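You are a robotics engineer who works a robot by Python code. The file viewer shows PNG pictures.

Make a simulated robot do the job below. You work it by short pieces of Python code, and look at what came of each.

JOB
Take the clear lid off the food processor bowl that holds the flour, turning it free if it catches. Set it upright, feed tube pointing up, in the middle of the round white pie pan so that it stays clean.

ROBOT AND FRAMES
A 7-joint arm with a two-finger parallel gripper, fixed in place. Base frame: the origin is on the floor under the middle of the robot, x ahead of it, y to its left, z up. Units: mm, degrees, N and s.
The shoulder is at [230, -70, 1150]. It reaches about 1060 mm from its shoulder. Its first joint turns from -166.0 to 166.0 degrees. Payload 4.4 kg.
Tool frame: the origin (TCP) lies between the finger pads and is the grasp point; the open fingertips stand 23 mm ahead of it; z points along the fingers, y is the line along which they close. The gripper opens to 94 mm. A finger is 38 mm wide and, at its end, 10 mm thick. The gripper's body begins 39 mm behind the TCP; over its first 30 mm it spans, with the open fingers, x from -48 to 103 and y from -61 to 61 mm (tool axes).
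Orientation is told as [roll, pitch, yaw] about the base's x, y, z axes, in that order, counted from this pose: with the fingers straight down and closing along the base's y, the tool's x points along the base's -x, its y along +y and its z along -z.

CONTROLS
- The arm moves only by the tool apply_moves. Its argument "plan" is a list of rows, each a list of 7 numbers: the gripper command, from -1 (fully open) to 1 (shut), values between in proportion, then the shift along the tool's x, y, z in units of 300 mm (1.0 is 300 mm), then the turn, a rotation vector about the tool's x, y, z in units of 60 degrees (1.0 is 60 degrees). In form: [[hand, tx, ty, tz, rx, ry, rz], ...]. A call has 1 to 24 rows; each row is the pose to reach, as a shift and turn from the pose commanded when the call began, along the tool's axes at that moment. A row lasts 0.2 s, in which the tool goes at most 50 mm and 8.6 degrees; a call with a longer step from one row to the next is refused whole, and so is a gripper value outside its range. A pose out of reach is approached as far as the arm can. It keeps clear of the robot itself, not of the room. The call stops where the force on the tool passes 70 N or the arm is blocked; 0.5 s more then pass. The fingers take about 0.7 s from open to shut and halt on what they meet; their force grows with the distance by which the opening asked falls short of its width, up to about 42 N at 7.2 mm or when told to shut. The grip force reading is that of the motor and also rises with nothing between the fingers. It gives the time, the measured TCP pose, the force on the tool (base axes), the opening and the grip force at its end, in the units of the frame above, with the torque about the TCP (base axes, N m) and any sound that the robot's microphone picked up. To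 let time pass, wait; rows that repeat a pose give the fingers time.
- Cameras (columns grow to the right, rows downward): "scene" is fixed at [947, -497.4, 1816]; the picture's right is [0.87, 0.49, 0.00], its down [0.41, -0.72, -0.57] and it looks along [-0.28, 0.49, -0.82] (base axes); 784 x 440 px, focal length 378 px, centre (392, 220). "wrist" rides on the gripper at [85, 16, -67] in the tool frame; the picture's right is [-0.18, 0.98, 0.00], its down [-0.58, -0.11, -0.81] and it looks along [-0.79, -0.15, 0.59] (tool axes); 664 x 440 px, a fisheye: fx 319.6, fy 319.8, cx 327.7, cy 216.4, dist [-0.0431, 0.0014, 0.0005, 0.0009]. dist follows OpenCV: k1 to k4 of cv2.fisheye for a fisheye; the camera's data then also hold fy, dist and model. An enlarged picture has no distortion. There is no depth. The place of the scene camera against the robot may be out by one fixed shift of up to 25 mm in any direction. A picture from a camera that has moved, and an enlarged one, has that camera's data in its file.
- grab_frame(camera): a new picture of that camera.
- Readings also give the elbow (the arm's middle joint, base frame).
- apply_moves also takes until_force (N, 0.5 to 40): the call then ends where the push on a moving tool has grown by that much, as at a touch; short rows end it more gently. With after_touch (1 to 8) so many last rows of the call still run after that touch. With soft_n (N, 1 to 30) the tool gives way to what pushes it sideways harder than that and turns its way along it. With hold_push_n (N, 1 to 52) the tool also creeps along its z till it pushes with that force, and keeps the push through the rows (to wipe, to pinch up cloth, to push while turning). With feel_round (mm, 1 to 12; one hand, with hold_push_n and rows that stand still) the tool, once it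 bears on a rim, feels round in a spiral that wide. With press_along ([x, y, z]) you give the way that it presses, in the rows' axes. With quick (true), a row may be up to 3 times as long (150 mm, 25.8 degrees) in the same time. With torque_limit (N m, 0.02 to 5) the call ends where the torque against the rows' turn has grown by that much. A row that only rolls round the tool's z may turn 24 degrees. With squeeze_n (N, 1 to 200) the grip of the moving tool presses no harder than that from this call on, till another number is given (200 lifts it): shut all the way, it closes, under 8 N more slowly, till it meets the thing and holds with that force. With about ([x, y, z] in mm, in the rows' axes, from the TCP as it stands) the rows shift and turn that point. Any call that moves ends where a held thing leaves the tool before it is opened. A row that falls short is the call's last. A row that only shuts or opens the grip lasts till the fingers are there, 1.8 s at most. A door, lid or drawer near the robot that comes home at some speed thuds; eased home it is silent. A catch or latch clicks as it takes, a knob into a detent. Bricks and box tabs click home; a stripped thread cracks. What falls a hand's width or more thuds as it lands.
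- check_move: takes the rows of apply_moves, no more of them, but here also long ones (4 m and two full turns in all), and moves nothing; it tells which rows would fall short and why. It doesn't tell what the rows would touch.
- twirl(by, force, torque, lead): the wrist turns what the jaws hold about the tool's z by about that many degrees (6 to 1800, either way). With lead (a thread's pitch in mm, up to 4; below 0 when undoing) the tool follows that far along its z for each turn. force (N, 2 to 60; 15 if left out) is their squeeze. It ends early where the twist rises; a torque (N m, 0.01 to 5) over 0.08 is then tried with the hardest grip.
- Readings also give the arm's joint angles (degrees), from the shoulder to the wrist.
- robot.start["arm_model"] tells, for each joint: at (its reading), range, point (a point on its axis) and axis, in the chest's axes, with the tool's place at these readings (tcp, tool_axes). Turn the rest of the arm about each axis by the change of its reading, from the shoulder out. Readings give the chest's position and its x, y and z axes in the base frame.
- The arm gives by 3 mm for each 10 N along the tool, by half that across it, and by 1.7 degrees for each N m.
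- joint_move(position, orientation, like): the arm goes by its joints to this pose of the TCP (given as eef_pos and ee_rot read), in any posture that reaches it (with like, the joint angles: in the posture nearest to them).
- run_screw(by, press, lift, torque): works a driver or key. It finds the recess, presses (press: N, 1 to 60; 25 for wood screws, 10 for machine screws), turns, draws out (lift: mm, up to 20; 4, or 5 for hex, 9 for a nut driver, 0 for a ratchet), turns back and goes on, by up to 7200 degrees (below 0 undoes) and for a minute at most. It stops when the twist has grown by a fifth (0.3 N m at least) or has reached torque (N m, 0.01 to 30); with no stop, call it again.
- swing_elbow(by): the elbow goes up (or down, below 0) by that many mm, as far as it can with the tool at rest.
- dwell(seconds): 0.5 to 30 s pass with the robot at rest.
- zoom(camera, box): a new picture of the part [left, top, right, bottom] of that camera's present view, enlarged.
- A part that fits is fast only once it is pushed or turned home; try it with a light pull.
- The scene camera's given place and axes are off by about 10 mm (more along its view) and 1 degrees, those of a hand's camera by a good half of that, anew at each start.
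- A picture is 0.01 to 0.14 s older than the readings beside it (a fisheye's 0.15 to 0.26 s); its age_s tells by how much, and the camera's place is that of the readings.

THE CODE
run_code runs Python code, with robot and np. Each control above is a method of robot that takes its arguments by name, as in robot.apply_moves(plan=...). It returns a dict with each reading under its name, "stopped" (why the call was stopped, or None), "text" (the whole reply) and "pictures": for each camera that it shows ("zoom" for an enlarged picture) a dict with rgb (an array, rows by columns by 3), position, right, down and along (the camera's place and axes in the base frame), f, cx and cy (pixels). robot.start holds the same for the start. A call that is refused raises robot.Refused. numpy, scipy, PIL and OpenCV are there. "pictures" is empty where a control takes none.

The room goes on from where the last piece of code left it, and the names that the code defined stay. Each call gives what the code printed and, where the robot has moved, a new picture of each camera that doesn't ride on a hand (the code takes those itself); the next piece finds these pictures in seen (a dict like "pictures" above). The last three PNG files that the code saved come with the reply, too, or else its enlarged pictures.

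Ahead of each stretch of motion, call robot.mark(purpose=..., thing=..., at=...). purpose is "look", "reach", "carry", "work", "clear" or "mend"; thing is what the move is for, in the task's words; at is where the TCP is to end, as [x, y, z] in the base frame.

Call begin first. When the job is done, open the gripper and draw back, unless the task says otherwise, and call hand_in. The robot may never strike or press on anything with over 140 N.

Request:
begin()

```text
The code runs in /workdir/runs/start0.
t: 0.0
eef_pos: [393.8, 274.9, 1279.9]
ee_rot: [0.0, 0.0, 0.1]
contact_force: [0.0, -0.9, 0.1]
wrist_torque: [0.05, 0.0, 0.03]
opening: 93.9
finger_force: 0.1
joint angles: [-63.2, -5.5, 1.5, 124.0, 0.2, 61.5, 64.6]
elbow: [229.6, -71.1, 1616.4]
chest position: [230.0, -0.2, 1148.8]
chest axes: [[1.0, -0.0002, -0.0009], [0.0002, 1.0, -0.0001], [0.0009, 0.0001, 1.0]]
at 0 s; pictures: scene
```

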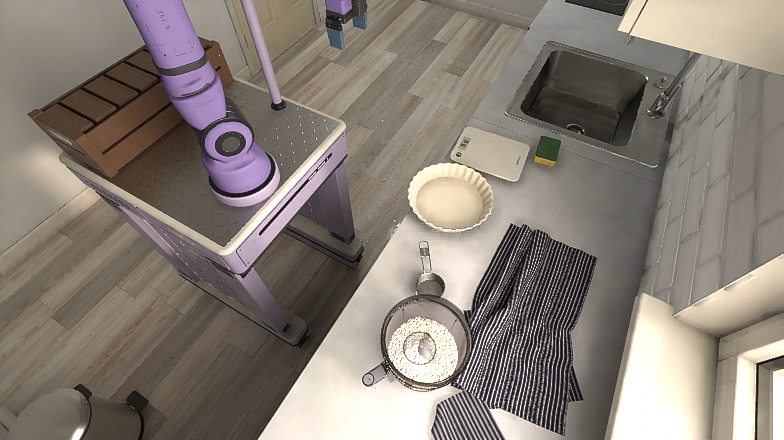

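```python
from PIL import Image
print(robot.start.keys())
print(robot.start['arm_model'])
print({k:v for k,v in robot.start['pictures']['scene'].items() if k!='rgb'})
z1=robot.zoom(camera='scene',box=[345,270,505,410])
z2=robot.zoom(camera='scene',box=[385,145,515,255])
w=robot.grab_frame(camera='wrist')
for n,r in (('z1',z1),('z2',z2),('w0',w)):
    for k,p in r['pictures'].items():
        print(n,k,p['rgb'].shape,{a:b for a,b in p.items() if a!='rgb'})
        Image.fromarray(p['rgb']).save(n+'.png')
```

```text
dict_keys(['stopped', 'text', 't', 'eef_pos', 'ee_rot', 'contact_force', 'wrist_torque', 'opening', 'finger_force', 'joint angles', 'elbow', 'chest position', 'chest axes', 'pictures', 'arm_model'])
{'at': [-63.19, -5.46, 1.49, 123.98, 0.16, 61.49, 64.61], 'range': [[-164.0, 164.0], [-84.0, 118.0], [-147.0, 147.0], [2.0, 147.0], [-164.0, 164.0], [-115.0, 115.0], [-172.0, 172.0]], 'point': [[-0.9, -70.1, -159.5], [-1.0, -70.1, 0.5], [-7.2, -82.0, 139.8], [-3.7, -72.1, 468.8], [54.7, 51.1, 442.4], [160.8, 274.3, 308.2], [160.9, 274.3, 238.2]], 'axis': [[0.0009, 0.0001, -1.0], [-0.8925, 0.451, -0.0008], [-0.0438, -0.085, 0.9954], [-0.9039, 0.4277, -0.0033], [0.3773, 0.7938, -0.477], [-0.9034, 0.4289, -0.0008], [0.0009, 0.0, -1.0]], 'slides': [False, False, False, False, False, False, False], 'tcp': [161.0, 274.3, 131.2], 'tool_axes': [[-1.0, 0.0001, -0.0009], [0.0001, 1.0, 0.0], [0.0009, 0.0, -1.0]]}
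{'position': array([ 947. , -497.4, 1816. ]), 'right': array([0.8703, 0.4926, 0.    ]), 'down': array([ 0.4058, -0.7169, -0.5669]), 'along': array([-0.2793,  0.4934, -0.8238]), 'f': 377.6, 'cx': 392.0, 'cy': 220.0, 'age_s': 0.026}
z1 zoom (440, 784, 3) {'position': array([ 947. , -497.4, 1816. ]), 'right': array([0.8703, 0.4926, 0.    ]), 'down': array([ 0.4058, -0.7169, -0.5669]), 'along': array([-0.2793,  0.4934, -0.8238]), 'f': 1186.9, 'cx': 288.3, 'cy': -157.1, 'age_s': 0.026}
z2 zoom (440, 784, 3) {'position': array([ 947. , -497.4, 1816. ]), 'right': array([0.8703, 0.4926, 0.    ]), 'down': array([ 0.4058, -0.7169, -0.5669]), 'along': array([-0.2793,  0.4934, -0.8238]), 'f': 1510.6, 'cx': 160.0, 'cy': 300.0, 'age_s': 0.026}
w0 wrist (440, 664, 3) {'position': array([ 309.9,  291.1, 1347.5]), 'right': array([ 0.1861,  0.9825, -0.001 ]), 'down': array([ 0.5821, -0.1095,  0.8057]), 'along': array([ 0.7915, -0.1506, -0.5923]), 'f': 319.6, 'cx': 327.7, 'cy': 216.4, 'fy': 319.8, 'dist': array([-0.0431,  0.0014,  0.0005,  0.0009]), 'model': 'fisheye', 'age_s': 0.192}
at 0 s; pictures: z1.png, z2.png, w0.png
```

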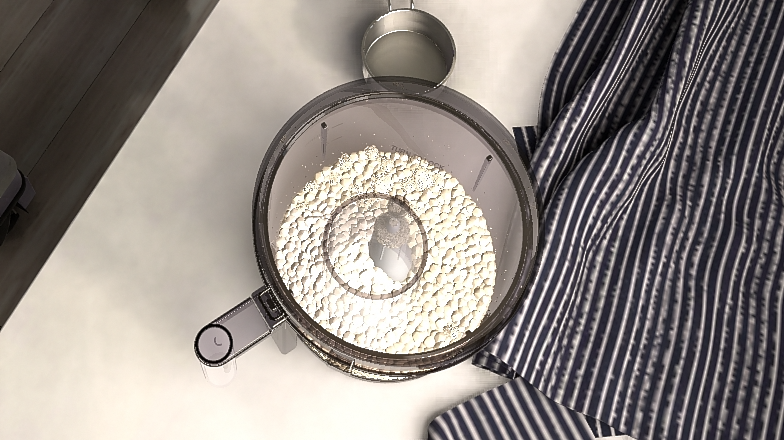

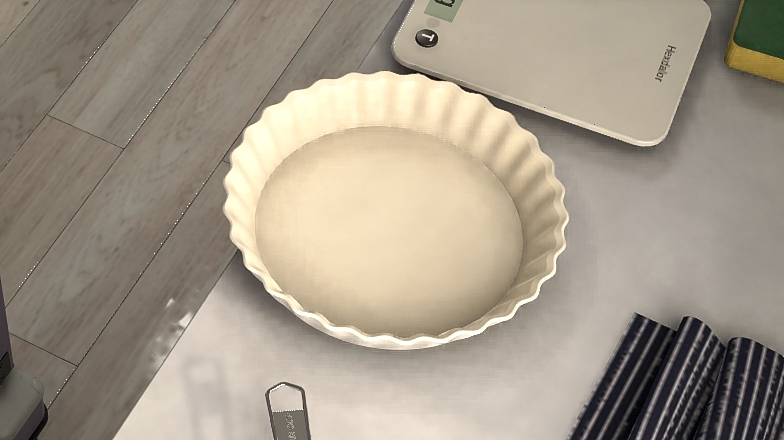

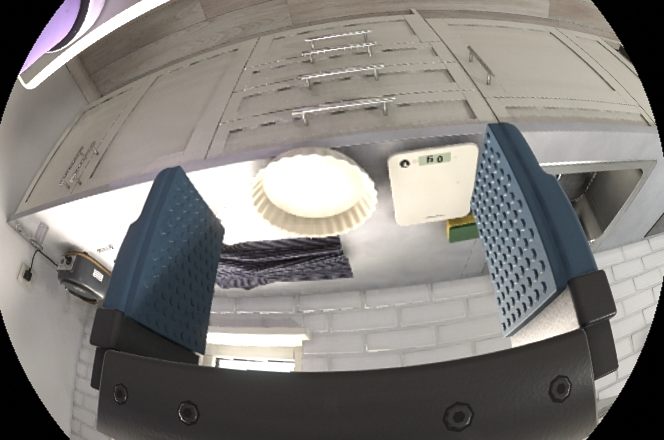

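```python
def zz(cam,box,name,scale=1):
    r=robot.zoom(camera=cam,box=box)
    p=r['pictures']['zoom']
    im=Image.fromarray(p['rgb'])
    if scale!=1: im=im.resize((int(im.width*scale),int(im.height*scale)),Image.LANCZOS)
    im.save(name+'.png')
    return p
pa=zz('scene',[370,290,480,352],'a',1.5)
pb=zz('scene',[355,330,475,397],'b',1.5)
pc=zz('wrist',[40,160,260,320],'c',1.5)
for p in (pa,pb,pc): print({a:b for a,b in p.items() if a!='rgb'})
```

```text
{'position': array([ 947. , -497.4, 1816. ]), 'right': array([0.8703, 0.4926, 0.    ]), 'down': array([ 0.4058, -0.7169, -0.5669]), 'along': array([-0.2793,  0.4934, -0.8238]), 'f': 2680.0, 'cx': 157.8, 'cy': -496.8, 'age_s': 0.026}
{'position': array([ 947. , -497.4, 1816. ]), 'right': array([0.8703, 0.4926, 0.    ]), 'down': array([ 0.4058, -0.7169, -0.5669]), 'along': array([-0.2793,  0.4934, -0.8238]), 'f': 2467.2, 'cx': 241.7, 'cy': -717.5, 'age_s': 0.026}
{'position': array([ 309.9,  291.1, 1347.5]), 'right': array([ 0.1861,  0.9825, -0.001 ]), 'down': array([ 0.5821, -0.1095,  0.8057]), 'along': array([ 0.7915, -0.1506, -0.5923]), 'f': 536.2, 'cx': 779.6, 'cy': 263.9, 'age_s': 0.192}
at 0 s; pictures: a.png, b.png, c.png
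```

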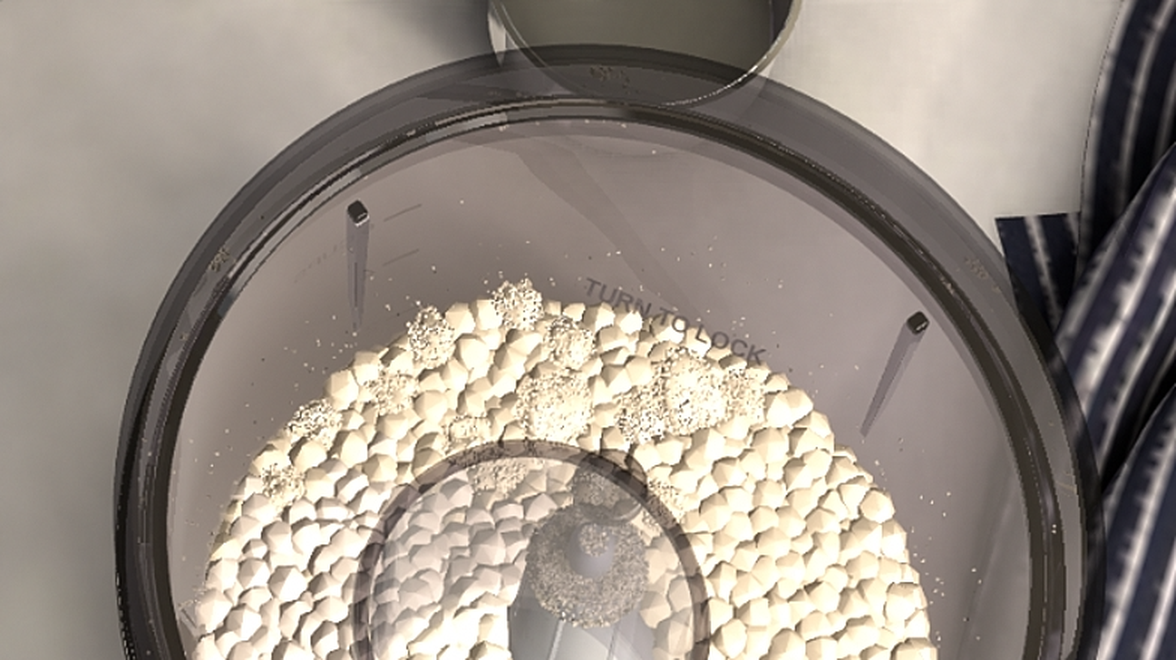

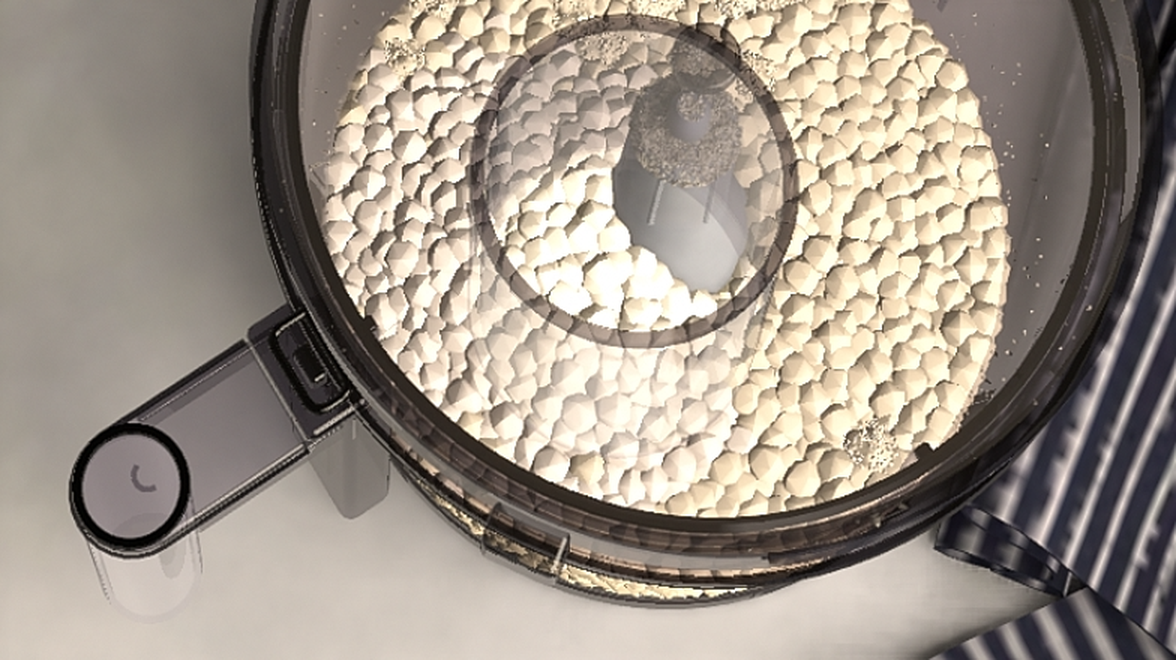

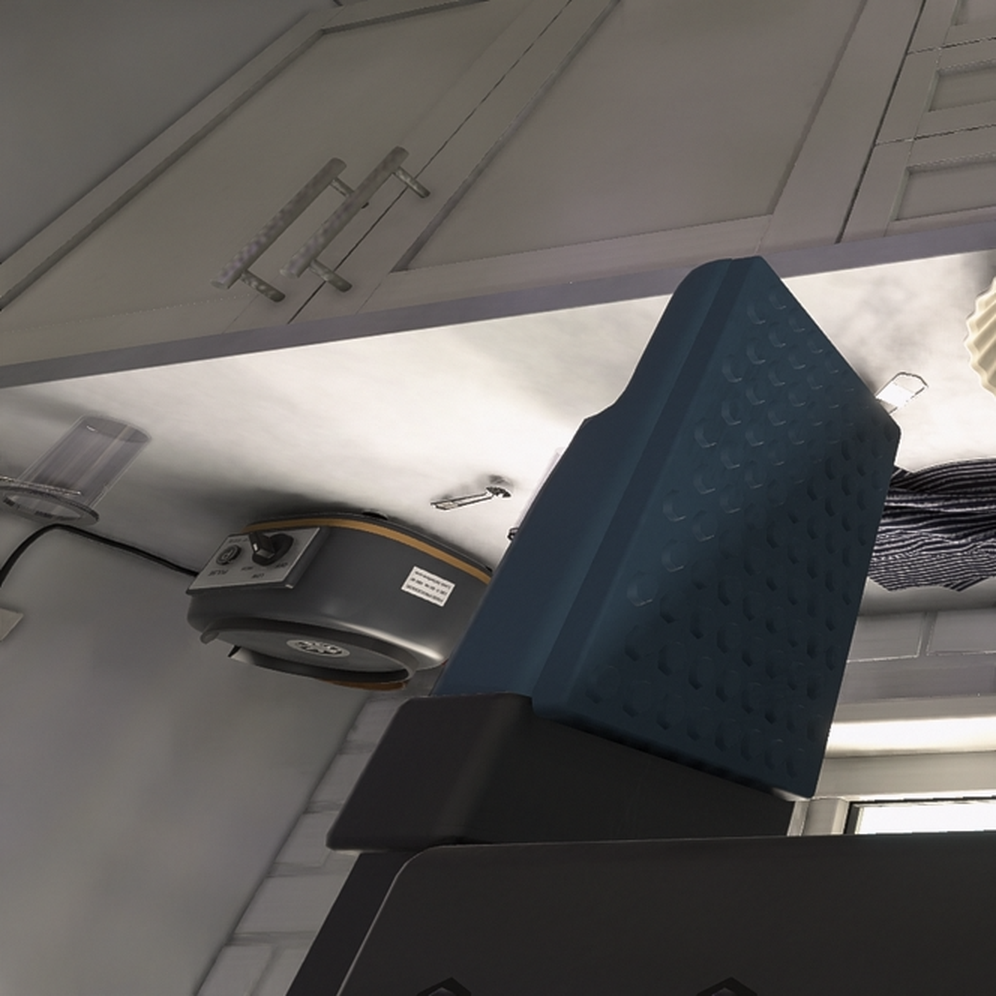

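```python
pw1=zz('wrist',[240,130,390,250],'a',1)
pw2=zz('wrist',[380,135,490,250],'b',1)
ps2=zz('scene',[440,115,570,188],'c',1)
for p in (pw1,pw2,ps2): print(p['rgb'].shape,{a:b for a,b in p.items() if a!='rgb'})
```

```text
(664, 664, 3) {'position': array([ 309.9,  291.1, 1347.5]), 'right': array([ 0.1861,  0.9825, -0.001 ]), 'down': array([ 0.5821, -0.1095,  0.8057]), 'along': array([ 0.7915, -0.1506, -0.5923]), 'f': 1342.6, 'cx': 390.4, 'cy': 451.2, 'age_s': 0.192}
(664, 664, 3) {'position': array([ 309.9,  291.1, 1347.5]), 'right': array([ 0.1861,  0.9825, -0.001 ]), 'down': array([ 0.5821, -0.1095,  0.8057]), 'along': array([ 0.7915, -0.1506, -0.5923]), 'f': 1599.8, 'cx': -265.3, 'cy': 471.2, 'age_s': 0.192}
(440, 784, 3) {'position': array([ 947. , -497.4, 1816. ]), 'right': array([0.8703, 0.4926, 0.    ]), 'down': array([ 0.4058, -0.7169, -0.5669]), 'along': array([-0.2793,  0.4934, -0.8238]), 'f': 2276.2, 'cx': -289.1, 'cy': 632.9, 'age_s': 0.026}
at 0 s; pictures: a.png, b.png, c.png
```

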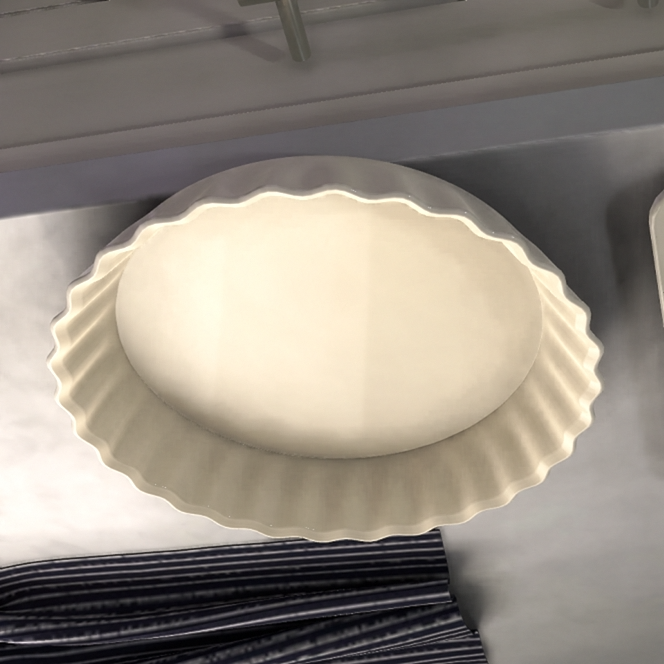

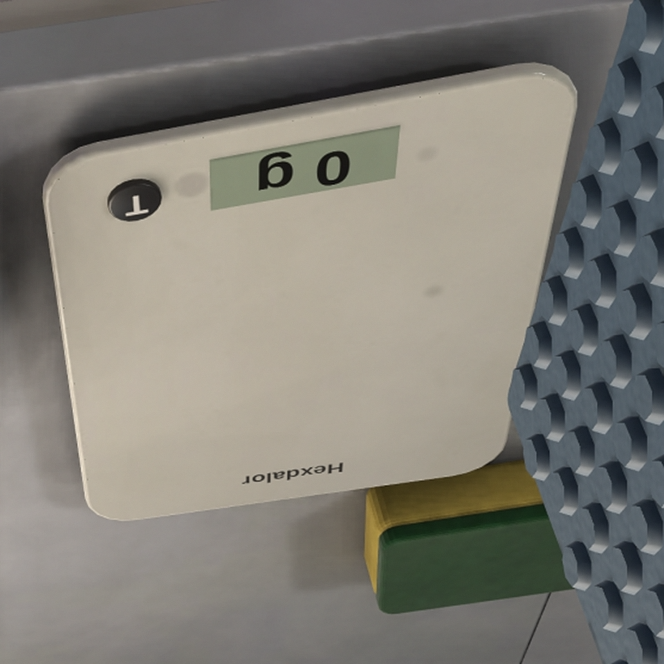

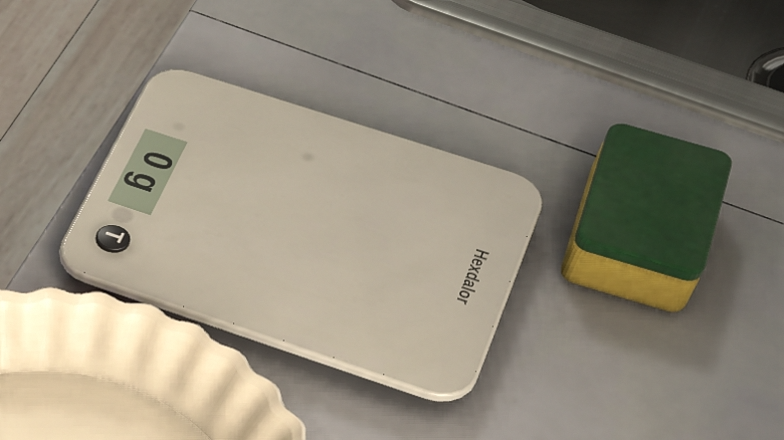

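```python
import cv2
from scipy.spatial.transform import Rotation as Rot
from scipy.optimize import least_squares
def ray(p,u,v):
    if p.get('model')=='fisheye':
        K=np.array([[p['f'],0,p['cx']],[0,p['fy'],p['cy']],[0,0,1.]])
        x,y=cv2.fisheye.undistortPoints(np.array([[[u,v]]],float),K,np.array(p['dist'],float))[0,0]
    else:
        x=(u-p['cx'])/p['f']; y=(v-p['cy'])/p['f']
    d=x*p['right']+y*p['down']+p['along']
    return np.array(p['position'],float),d/np.linalg.norm(d)
def atz(p,u,v,z):
    o,d=ray(p,u,v); return o+d*(z-o[2])/d[2]
def tri(*obs):
    A=np.zeros((3,3));b=np.zeros(3);R=[ray(*o) for o in obs]
    for o,d in R:
        M=np.eye(3)-np.outer(d,d);A+=M;b+=M@o
    X=np.linalg.solve(A,b)
    return X.round(1),[round(float(np.linalg.norm(np.cross(X-o,d))),1) for o,d in R]
def proj(p,X):
    X=np.atleast_2d(X)-p['position']
    c=np.stack([X@p['right'],X@p['down'],X@p['along']],1)
    if p.get('model')=='fisheye':
        r=np.hypot(c[:,0],c[:,1]);th=np.arctan2(r,c[:,2]);k=p['dist']
        td=th*(1+k[0]*th**2+k[1]*th**4+k[2]*th**6+k[3]*th**8)
        return np.stack([p['cx']+p['f']*td*c[:,0]/r,p['cy']+p['fy']*td*c[:,1]/r],1)
    return np.stack([p['cx']+p['f']*c[:,0]/c[:,2],p['cy']+p['f']*c[:,1]/c[:,2]],1)
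for n,a,b in [('T',(136,205),(114,237)),('spot',(433,291),(307,157)),('spot2',(427,154),(179,126)),('d1',(210,159),(108,201)),('d2',(400,125),(145,129)),('d3',(396,177),(187,141)),('H',(342,467),(483,251)),('r',(244,480),(462,303))]:
    print(n,tri((pw2,*a),(ps2,*b)))
def circ(P):
    P=np.array(P);A=np.c_[2*P[:,:2],np.ones(len(P))];s=np.linalg.lstsq(A,(P[:,:2]**2).sum(1),rcond=None)[0]
    r=np.sqrt(s[2]+s[0]**2+s[1]**2);return s[:2].round(1),round(r,1),np.round(np.std(np.linalg.norm(P[:,:2]-s[:2],axis=1)),2)
pz1=z1['pictures']['zoom'];pz2=z2['pictures']['zoom']
for z in (880,890,900,910,920,930):
    print(z,'floor w',circ([atz(pw1,u,v,z) for u,v in [(116,310),(130,368),(180,418),(250,449),(335,459),(420,447),(490,408),(530,360),(542,310),(530,268),(128,262)]]),
     's',circ([atz(pz2,u,v,z) for u,v in [(255,215),(270,175),(310,142),(375,126),(440,140),(495,178),(522,235),(510,280),(268,265)]]))
```

```text
T (array([713.8, 351. , 948.2]), [3.5, 3.5])
spot (array([779.7, 458.6, 946.8]), [3.0, 3.0])
spot2 (array([709.9, 446.3, 946.9]), [2.8, 2.8])
d1 (array([699.5, 375.6, 945.9]), [3.2, 3.2])
d2 (array([694.8, 435.3, 946.9]), [3.1, 3.1])
d3 (array([718.4, 437.4, 947.1]), [2.9, 2.9])
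H (array([885.6, 438.2, 946.9]), [3.1, 3.1])
r (array([888.2, 398.5, 946.1]), [3.4, 3.4])
880 floor w (array([826.7, 159.2]), np.float64(111.4), np.float64(1.43)) s (array([749.5, 210.8]), np.float64(102.6), np.float64(0.81))
890 floor w (array([815.7, 162. ]), np.float64(109.0), np.float64(1.4)) s (array([751.6, 203.2]), np.float64(101.5), np.float64(0.81))
900 floor w (array([804.6, 164.8]), np.float64(106.7), np.float64(1.37)) s (array([753.7, 195.7]), np.float64(100.4), np.float64(0.8))
910 floor w (array([793.6, 167.6]), np.float64(104.3), np.float64(1.34)) s (array([755.9, 188.1]), np.float64(99.3), np.float64(0.79))
920 floor w (array([782.5, 170.4]), np.float64(101.9), np.float64(1.31)) s (array([758. , 180.5]), np.float64(98.2), np.float64(0.78))
930 floor w (array([771.4, 173.3]), np.float64(99.5), np.float64(1.28)) s (array([760.1, 173. ]), np.float64(97.1), np.float64(0.77))
at 0 s; pictures: none, as the robot has not moved
```

```python
lid=[(253,215),(268,150),(320,95),(395,76),(470,98),(520,150),(542,225),(520,305),(470,355),(400,370),(310,338),(268,285)]
tube=[(470/1.5,175/1.5),(520/1.5,55/1.5),(630/1.5,13/1.5),(750/1.5,65/1.5),(799/1.5,185/1.5),(750/1.5,307/1.5),(640/1.5,348/1.5),(520/1.5,295/1.5)]
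for z in range(1020,1220,20):
    print(z,circ([atz(pz1,u,v,z) for u,v in lid]),circ([atz(pb,u,v,z) for u,v in tube]),atz(pz1,213,344,z).round())
print(circ([atz(pb,u/1.5,v/1.5,928) for u,v in [(395,462),(440,520),(490,560),(560,592),(650,608),(730,600),(790,580)]]))
print(robot.check_move.__doc__)
```

```text
1020 (array([ 888.7, -246.8]), np.float64(97.6), np.float64(0.82)) (array([ 885.9, -272.5]), np.float64(34.9), np.float64(0.12)) [ 825. -378. 1020.]
1040 (array([ 890.2, -253.1]), np.float64(95.2), np.float64(0.8)) (array([ 887.5, -278.1]), np.float64(34.0), np.float64(0.12)) [ 828. -381. 1040.]
1060 (array([ 891.6, -259.4]), np.float64(92.7), np.float64(0.78)) (array([ 889. , -283.8]), np.float64(33.2), np.float64(0.12)) [ 831. -384. 1060.]
1080 (array([ 893.1, -265.7]), np.float64(90.3), np.float64(0.76)) (array([ 890.5, -289.4]), np.float64(32.3), np.float64(0.11)) [ 834. -387. 1080.]
1100 (array([ 894.6, -272. ]), np.float64(87.8), np.float64(0.74)) (array([ 892.1, -295.1]), np.float64(31.4), np.float64(0.11)) [ 837. -390. 1100.]
1120 (array([ 896. , -278.3]), np.float64(85.4), np.float64(0.72)) (array([ 893.6, -300.7]), np.float64(30.5), np.float64(0.11)) [ 840. -393. 1120.]
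1140 (array([ 897.5, -284.6]), np.float64(82.9), np.float64(0.7)) (array([ 895.1, -306.4]), np.float64(29.7), np.float64(0.1)) [ 843. -396. 1140.]
1160 (array([ 899. , -290.8]), np.float64(80.5), np.float64(0.68)) (array([ 896.7, -312. ]), np.float64(28.8), np.float64(0.1)) [ 846. -399. 1160.]
1180 (array([ 900.4, -297.1]), np.float64(78.0), np.float64(0.66)) (array([ 898.2, -317.7]), np.float64(27.9), np.float64(0.1)) [ 849. -402. 1180.]
1200 (array([ 901.9, -303.4]), np.float64(75.5), np.float64(0.64)) (array([ 899.7, -323.3]), np.float64(27.0), np.float64(0.09)) [ 852. -405. 1200.]
(array([ 891.5, -265.8]), np.float64(71.5), np.float64(0.24))
None
at 0 s; pictures: none, as the robot has not moved
```

```python
R0=np.diag([-1.,1,-1])
def Rof(rpy): return Rot.from_euler('xyz',rpy,degrees=True).as_matrix()@R0
last=robot.start
def show(r):
    print({k:r.get(k) for k in ('stopped','t','eef_pos','ee_rot','contact_force','wrist_torque','opening','finger_force','joint angles')})
def rows_from(poses,grips,p0,Rc):
    out=[]
    for (p,R),g in zip(poses,grips):
        out.append([float(g)]+list(Rc.T@(np.array(p)-p0)/300)+list(np.degrees(Rot.from_matrix(Rc.T@R).as_rotvec())/60))
    return [[float(x) for x in r] for r in out]
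def ease(n,a=0.25):
    t=np.linspace(0,1,2001);v=np.minimum(1,np.minimum(t,1-t)/a);s=np.cumsum(v);s/=s[-1]
    return np.interp(np.arange(1,n+1)/n,t,s)
def line(p0,Rc,p1,R1,n):
    rv=Rot.from_matrix(R1@Rc.T).as_rotvec()
    return [(p0+(np.array(p1)-p0)*s,Rot.from_rotvec(rv*s).as_matrix()@Rc) for s in ease(n)]
cp=np.array(last['eef_pos'],float);cR=Rof(last['ee_rot'])
tp=np.array([775.,-175,1245]);tR=Rof([0,0,-18])
plan=rows_from(line(cp,cR,tp,tR,17),[-1]*17,cp,cR)
print(robot.check_move(plan=plan)['text'])
robot.mark(purpose='reach',thing='clear lid of the food processor bowl',at=list(tp))
last=robot.apply_moves(plan=plan);show(last);cp,cR=tp,tR
w1=robot.grab_frame(camera='wrist')['pictures']['wrist'];Image.fromarray(w1['rgb']).resize((1328,880),Image.LANCZOS).save('w1.png')
```

```text
every row is in reach
{'stopped': None, 't': 4.4, 'eef_pos': [771.3, -175.7, 1244.3], 'ee_rot': [-0.1, 0.1, -17.8], 'contact_force': [-0.1, -0.6, 0.6], 'wrist_torque': [0.04, 0.01, -0.03], 'opening': 93.9, 'finger_force': 0.0, 'joint angles': [-20.2, 19.3, -39.0, 103.1, 13.5, 62.3, -5.6]}
at 4 s; pictures: scene, w1.png
```

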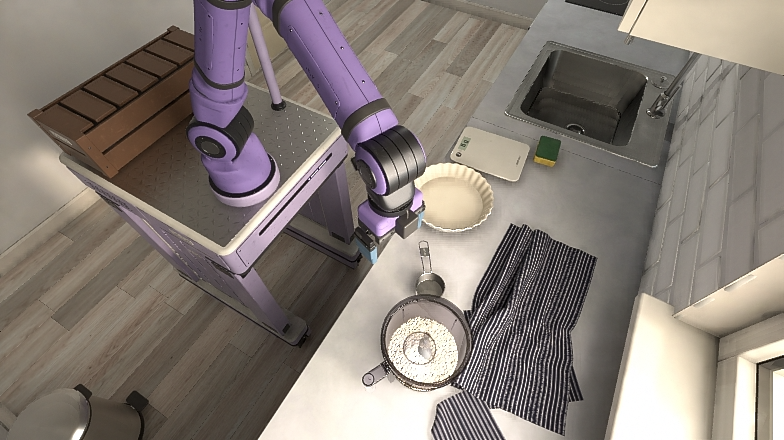

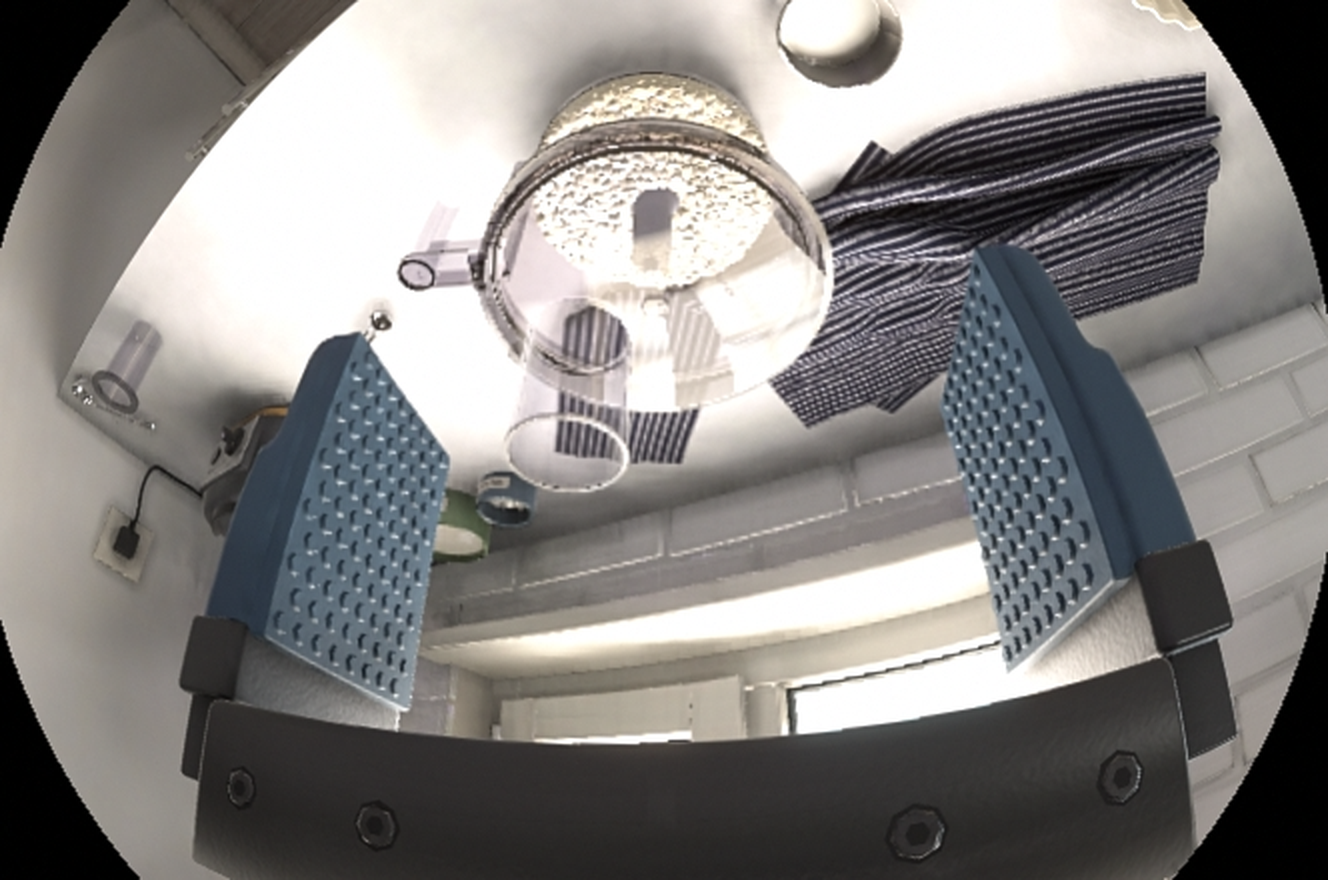

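```python
q1=zz('wrist',[195,25,425,255],'a',1.5)
q2=zz('wrist',[225,85,305,185],'b',1.5)
q3=zz('wrist',[270,30,400,110],'c',1.5)
for p in (q1,q2,q3): print(p['rgb'].shape,{a:b for a,b in p.items() if a!='rgb'})
```

```text
(664, 664, 3) {'position': array([ 696.5, -135.4, 1313.2]), 'right': array([ 0.4766,  0.8792, -0.0038]), 'down': array([ 0.5224, -0.2796,  0.8056]), 'along': array([ 0.7071, -0.3858, -0.5925]), 'f': 740.2, 'cx': 389.7, 'cy': 564.7, 'age_s': 0.217}
(664, 664, 3) {'position': array([ 696.5, -135.4, 1313.2]), 'right': array([ 0.4766,  0.8792, -0.0038]), 'down': array([ 0.5224, -0.2796,  0.8056]), 'along': array([ 0.7071, -0.3858, -0.5925]), 'f': 1841.6, 'cx': 728.4, 'cy': 845.7, 'age_s': 0.217}
(664, 664, 3) {'position': array([ 696.5, -135.4, 1313.2]), 'right': array([ 0.4766,  0.8792, -0.0038]), 'down': array([ 0.5224, -0.2796,  0.8056]), 'along': array([ 0.7071, -0.3858, -0.5925]), 'f': 1387.7, 'cx': 293.1, 'cy': 1050.7, 'age_s': 0.217}
at 4 s; pictures: a.png, b.png, c.png
```

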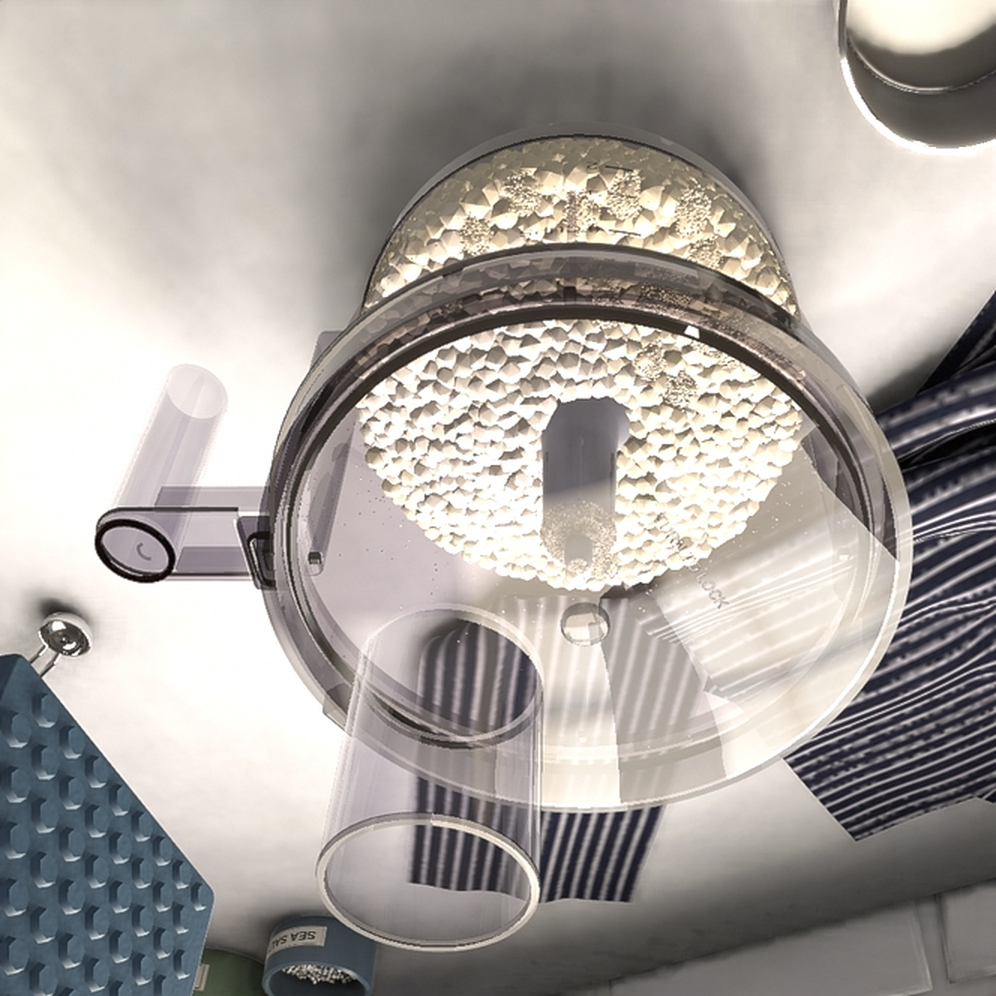

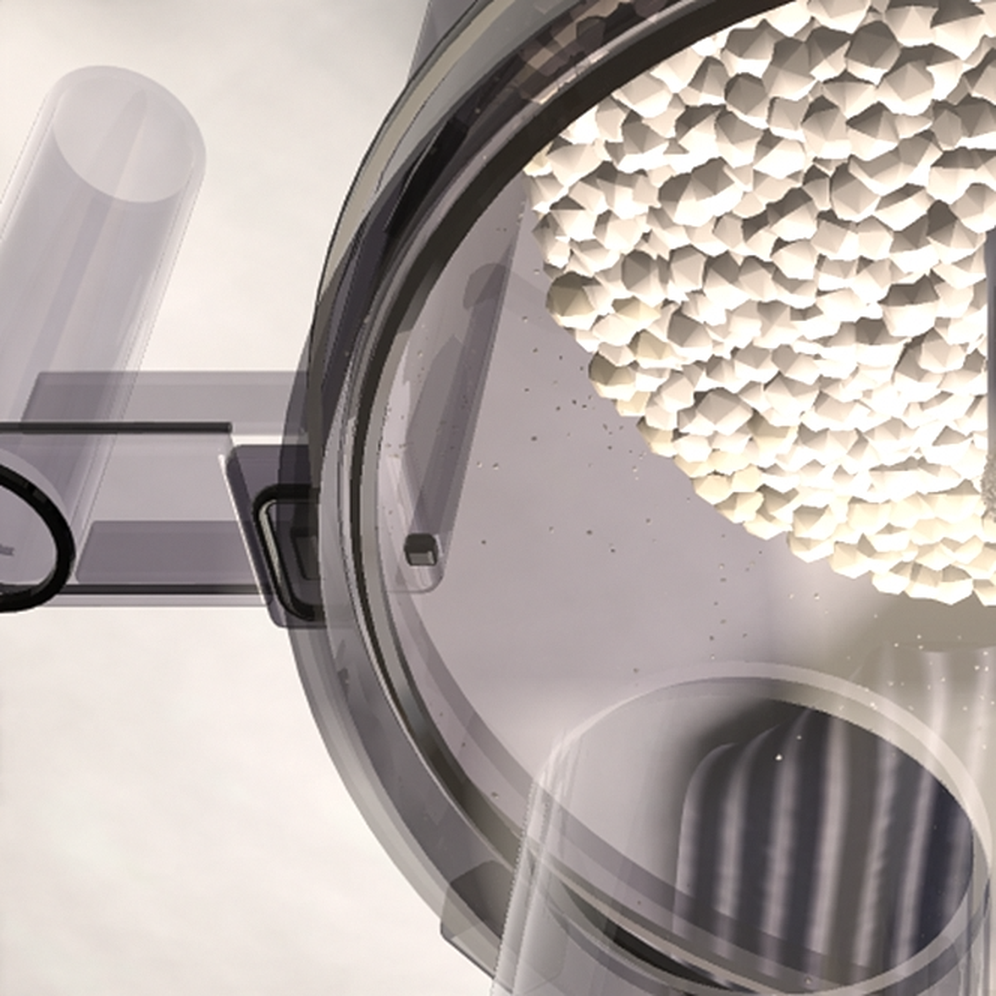

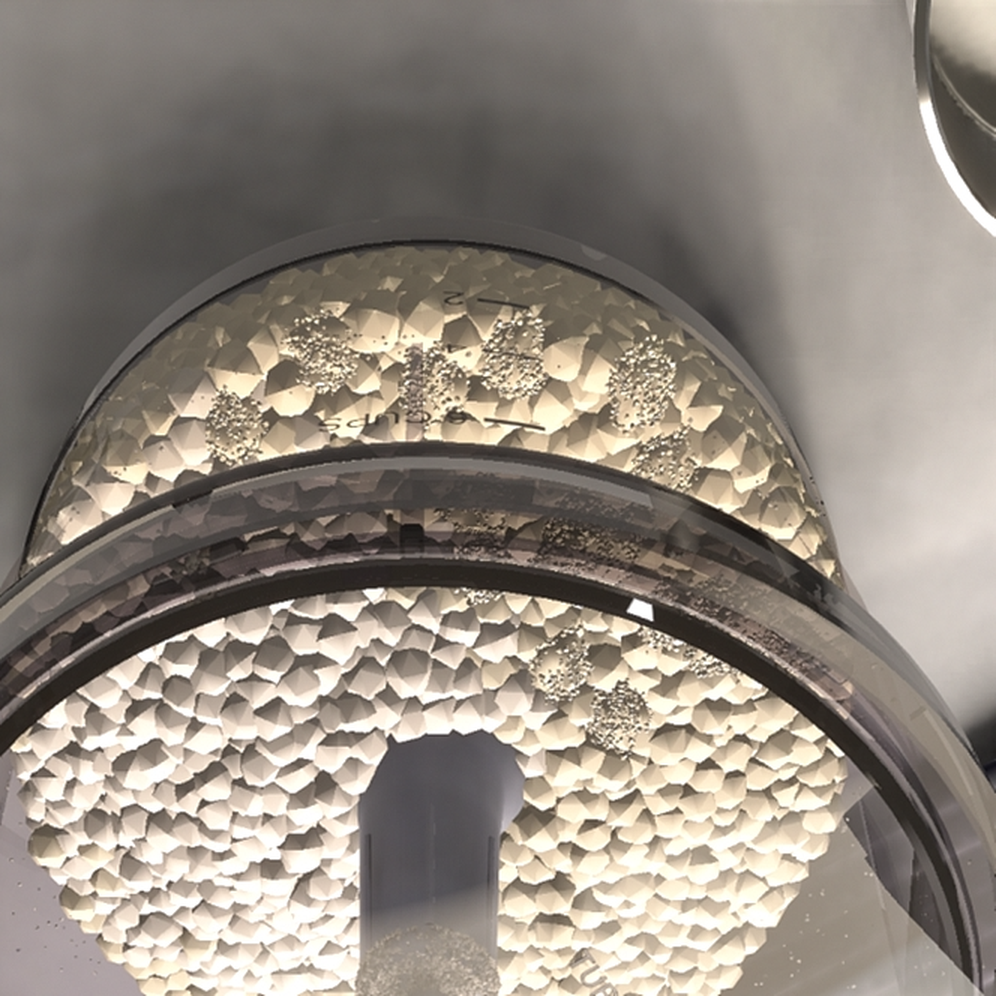

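```python
q4=zz('wrist',[235,140,345,255],'a',1.5)
q5=zz('wrist',[340,70,425,205],'b',1.5)
s5=zz('scene',[380,355,460,400],'c',1.5)
for p in (q4,q5,s5): print(p['rgb'].shape,{a:b for a,b in p.items() if a!='rgb'})
tw=[(316,875),(345,830),(415,815),(495,838),(541,893),(510,937),(440,951),(355,925)]
for z in range(1130,1200,10):
    print(z,circ([atz(q1,u/1.5,v/1.5,z) for u,v in tw]),circ([atz(pb,u,v,z) for u,v in tube]))
print('handle',tri((q1,135/1.5,551/1.5),(pb,131/1.5,483/1.5)))
print('boss',tri((q1,585/1.5,624/1.5),(pa,610/1.5,487/1.5)))
print('shaft',tri((q1,579/1.5,567/1.5),(pa,597/1.5,540/1.5)))
```

```text
(664, 664, 3) {'position': array([ 696.5, -135.4, 1313.2]), 'right': array([ 0.4766,  0.8792, -0.0038]), 'down': array([ 0.5224, -0.2796,  0.8056]), 'along': array([ 0.7071, -0.3858, -0.5925]), 'f': 1756.8, 'cx': 552.4, 'cy': 443.3, 'age_s': 0.217}
(664, 664, 3) {'position': array([ 696.5, -135.4, 1313.2]), 'right': array([ 0.4766,  0.8792, -0.0038]), 'down': array([ 0.5224, -0.2796,  0.8056]), 'along': array([ 0.7071, -0.3858, -0.5925]), 'f': 1374.8, 'cx': 68.3, 'cy': 713.0, 'age_s': 0.217}
(440, 784, 3) {'position': array([ 947. , -497.4, 1816. ]), 'right': array([0.8703, 0.4926, 0.    ]), 'down': array([ 0.4058, -0.7169, -0.5669]), 'along': array([-0.2793,  0.4934, -0.8238]), 'f': 3692.5, 'cx': 118.2, 'cy': -1320.0, 'age_s': 0.017}
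1130 (array([ 911.9, -304.6]), np.float64(33.8), np.float64(1.24)) (array([ 894.4, -303.5]), np.float64(30.1), np.float64(0.11))
1140 (array([ 900.2, -295.4]), np.float64(32.0), np.float64(1.17)) (array([ 895.1, -306.4]), np.float64(29.7), np.float64(0.1))
1150 (array([ 888.4, -286.1]), np.float64(30.1), np.float64(1.1)) (array([ 895.9, -309.2]), np.float64(29.2), np.float64(0.1))
1160 (array([ 876.7, -276.9]), np.float64(28.3), np.float64(1.04)) (array([ 896.7, -312. ]), np.float64(28.8), np.float64(0.1))
1170 (array([ 864.9, -267.7]), np.float64(26.4), np.float64(0.97)) (array([ 897.4, -314.9]), np.float64(28.3), np.float64(0.1))
1180 (array([ 853.1, -258.4]), np.float64(24.6), np.float64(0.9)) (array([ 898.2, -317.7]), np.float64(27.9), np.float64(0.1))
1190 (array([ 841.4, -249.2]), np.float64(22.7), np.float64(0.83)) (array([ 899. , -320.5]), np.float64(27.5), np.float64(0.1))
handle (array([ 828.3, -376.2, 1024.5]), [3.0, 3.0])
boss (array([ 894.6, -250.3, 1059.2]), [6.0, 6.0])
shaft (array([ 894.8, -252.3, 1031.6]), [5.7, 5.7])
at 4 s; pictures: a.png, b.png, c.png
```

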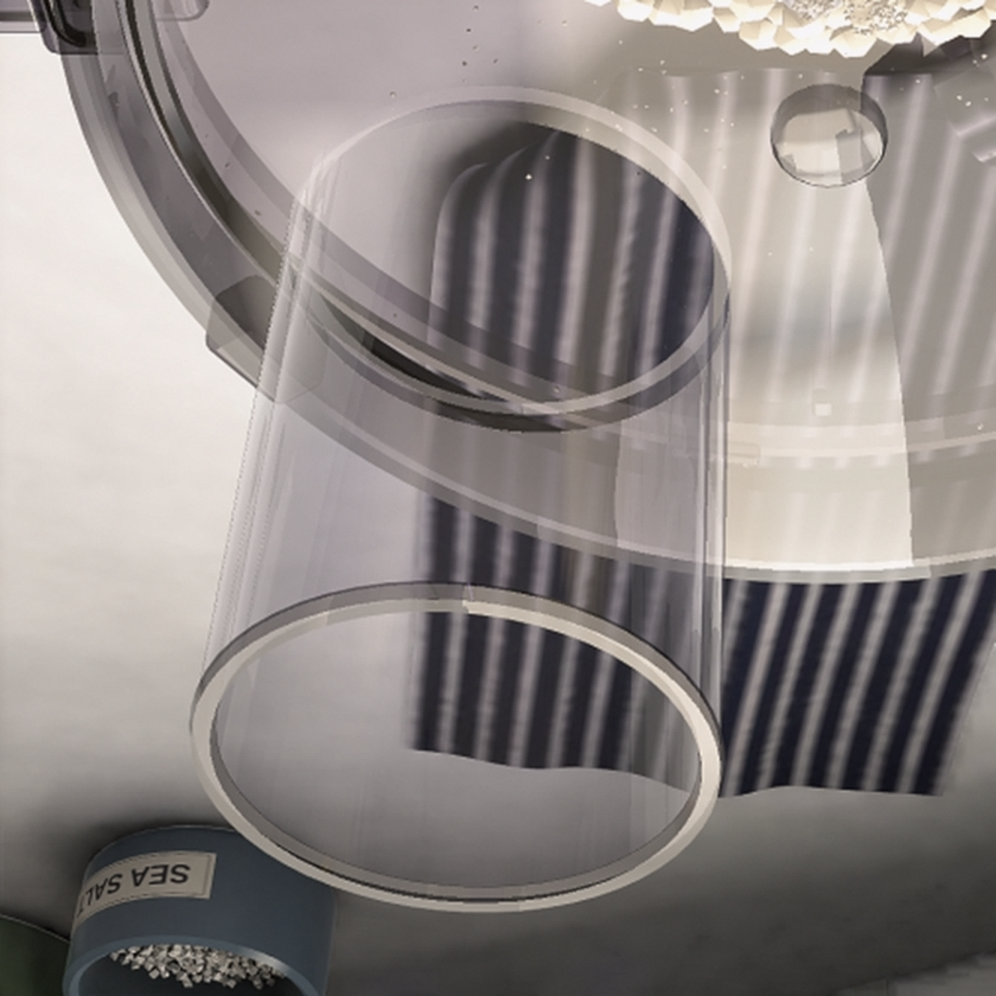

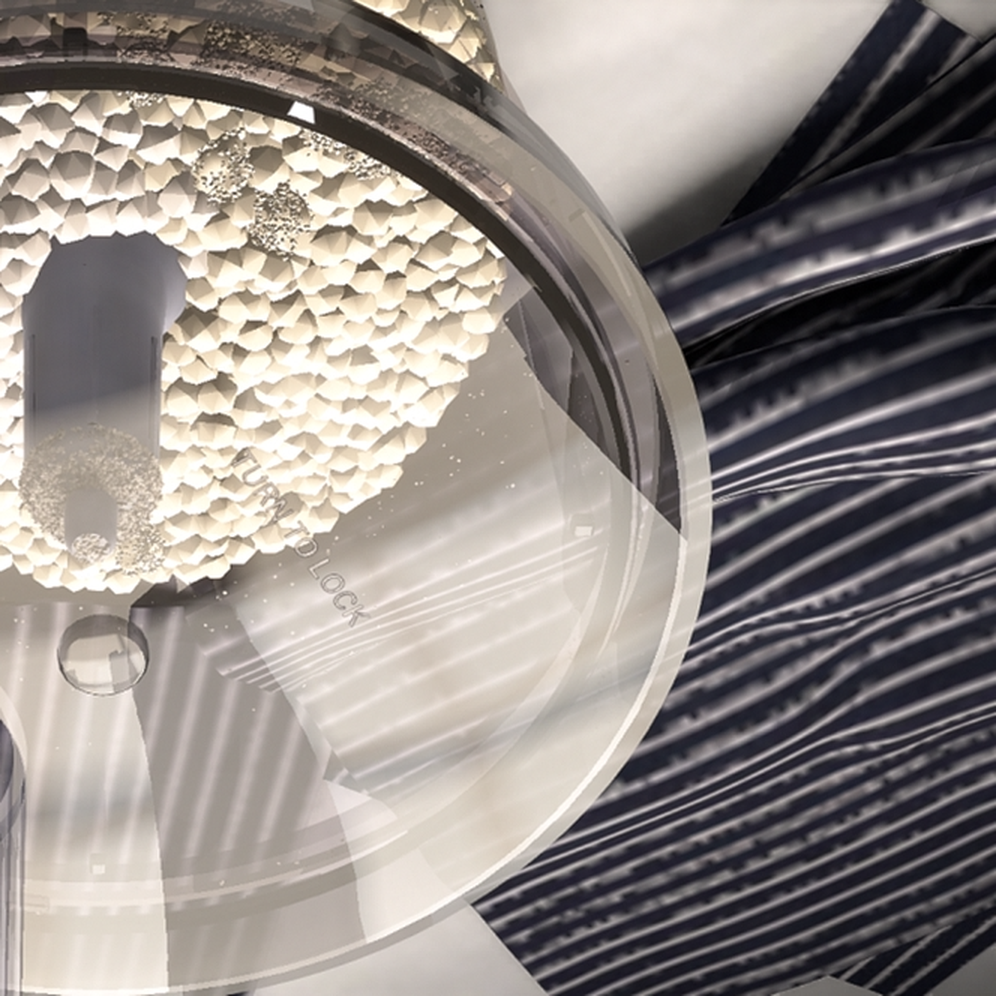

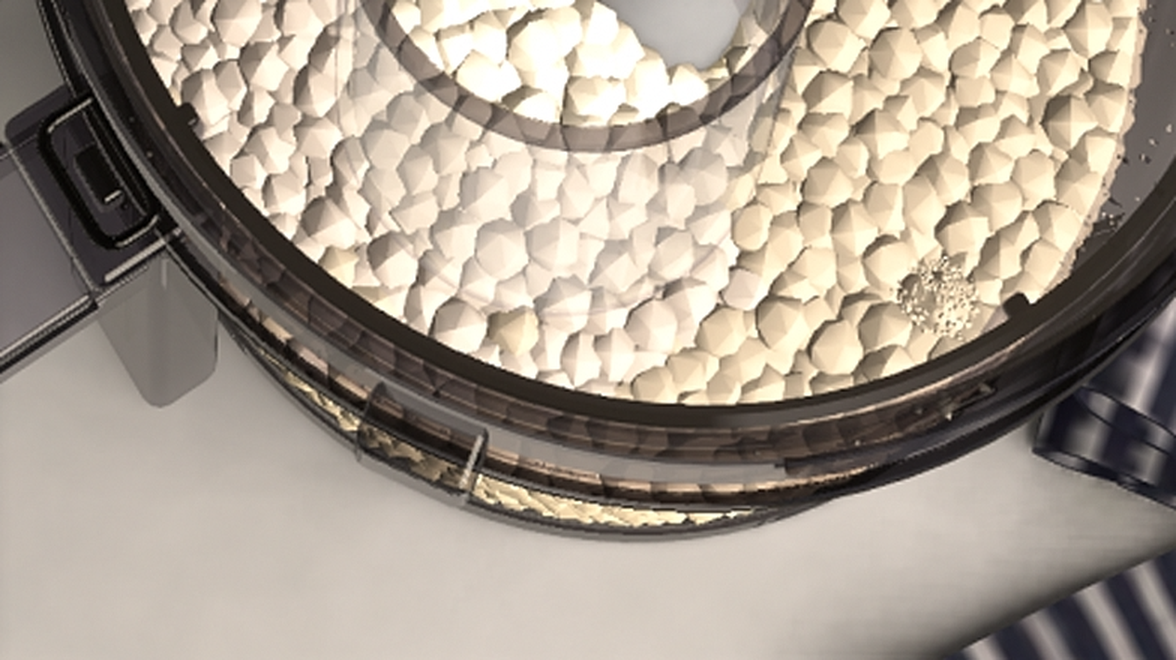

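```python
from PIL import ImageDraw
s6=zz('scene',[335,205,445,270],'a',1.5)
P=np.array(last['eef_pos']);Rm=Rof(last['ee_rot'])
tips=np.array([[x,y,23] for x in(-19,19) for y in(-47,47)]+[[0,0,0]],float)
def overlay(p,pts,name,scale=1.5,col='red'):
    im=Image.fromarray(p['rgb']);im=im.resize((int(im.width*scale),int(im.height*scale)),Image.LANCZOS);d=ImageDraw.Draw(im)
    for u,v in proj(p,pts)*scale: d.ellipse([u-2,v-2,u+2,v+2],fill=col)
    im.save(name+'.png')
overlay(s6,P+tips@Rm.T,'a');overlay(w1,P+tips@Rm.T,'b',2)
print(proj(s6,P+tips@Rm.T)*1.5,proj(w1,P+tips@Rm.T)*2)
```

```text
[[515.97532378 568.61712883]
 [894.94025419 263.4287354 ]
 [374.38110894 430.50810118]
 [752.17787068 138.89584393]
 [639.64631811 277.49688858]] [[475.31114062 400.35583087]
 [886.90678599 351.00489313]
 [403.93535826 280.9417575 ]
 [900.54810872 206.61471836]
 [658.20417779 402.60560587]]
at 4 s; pictures: a.png, b.png
```

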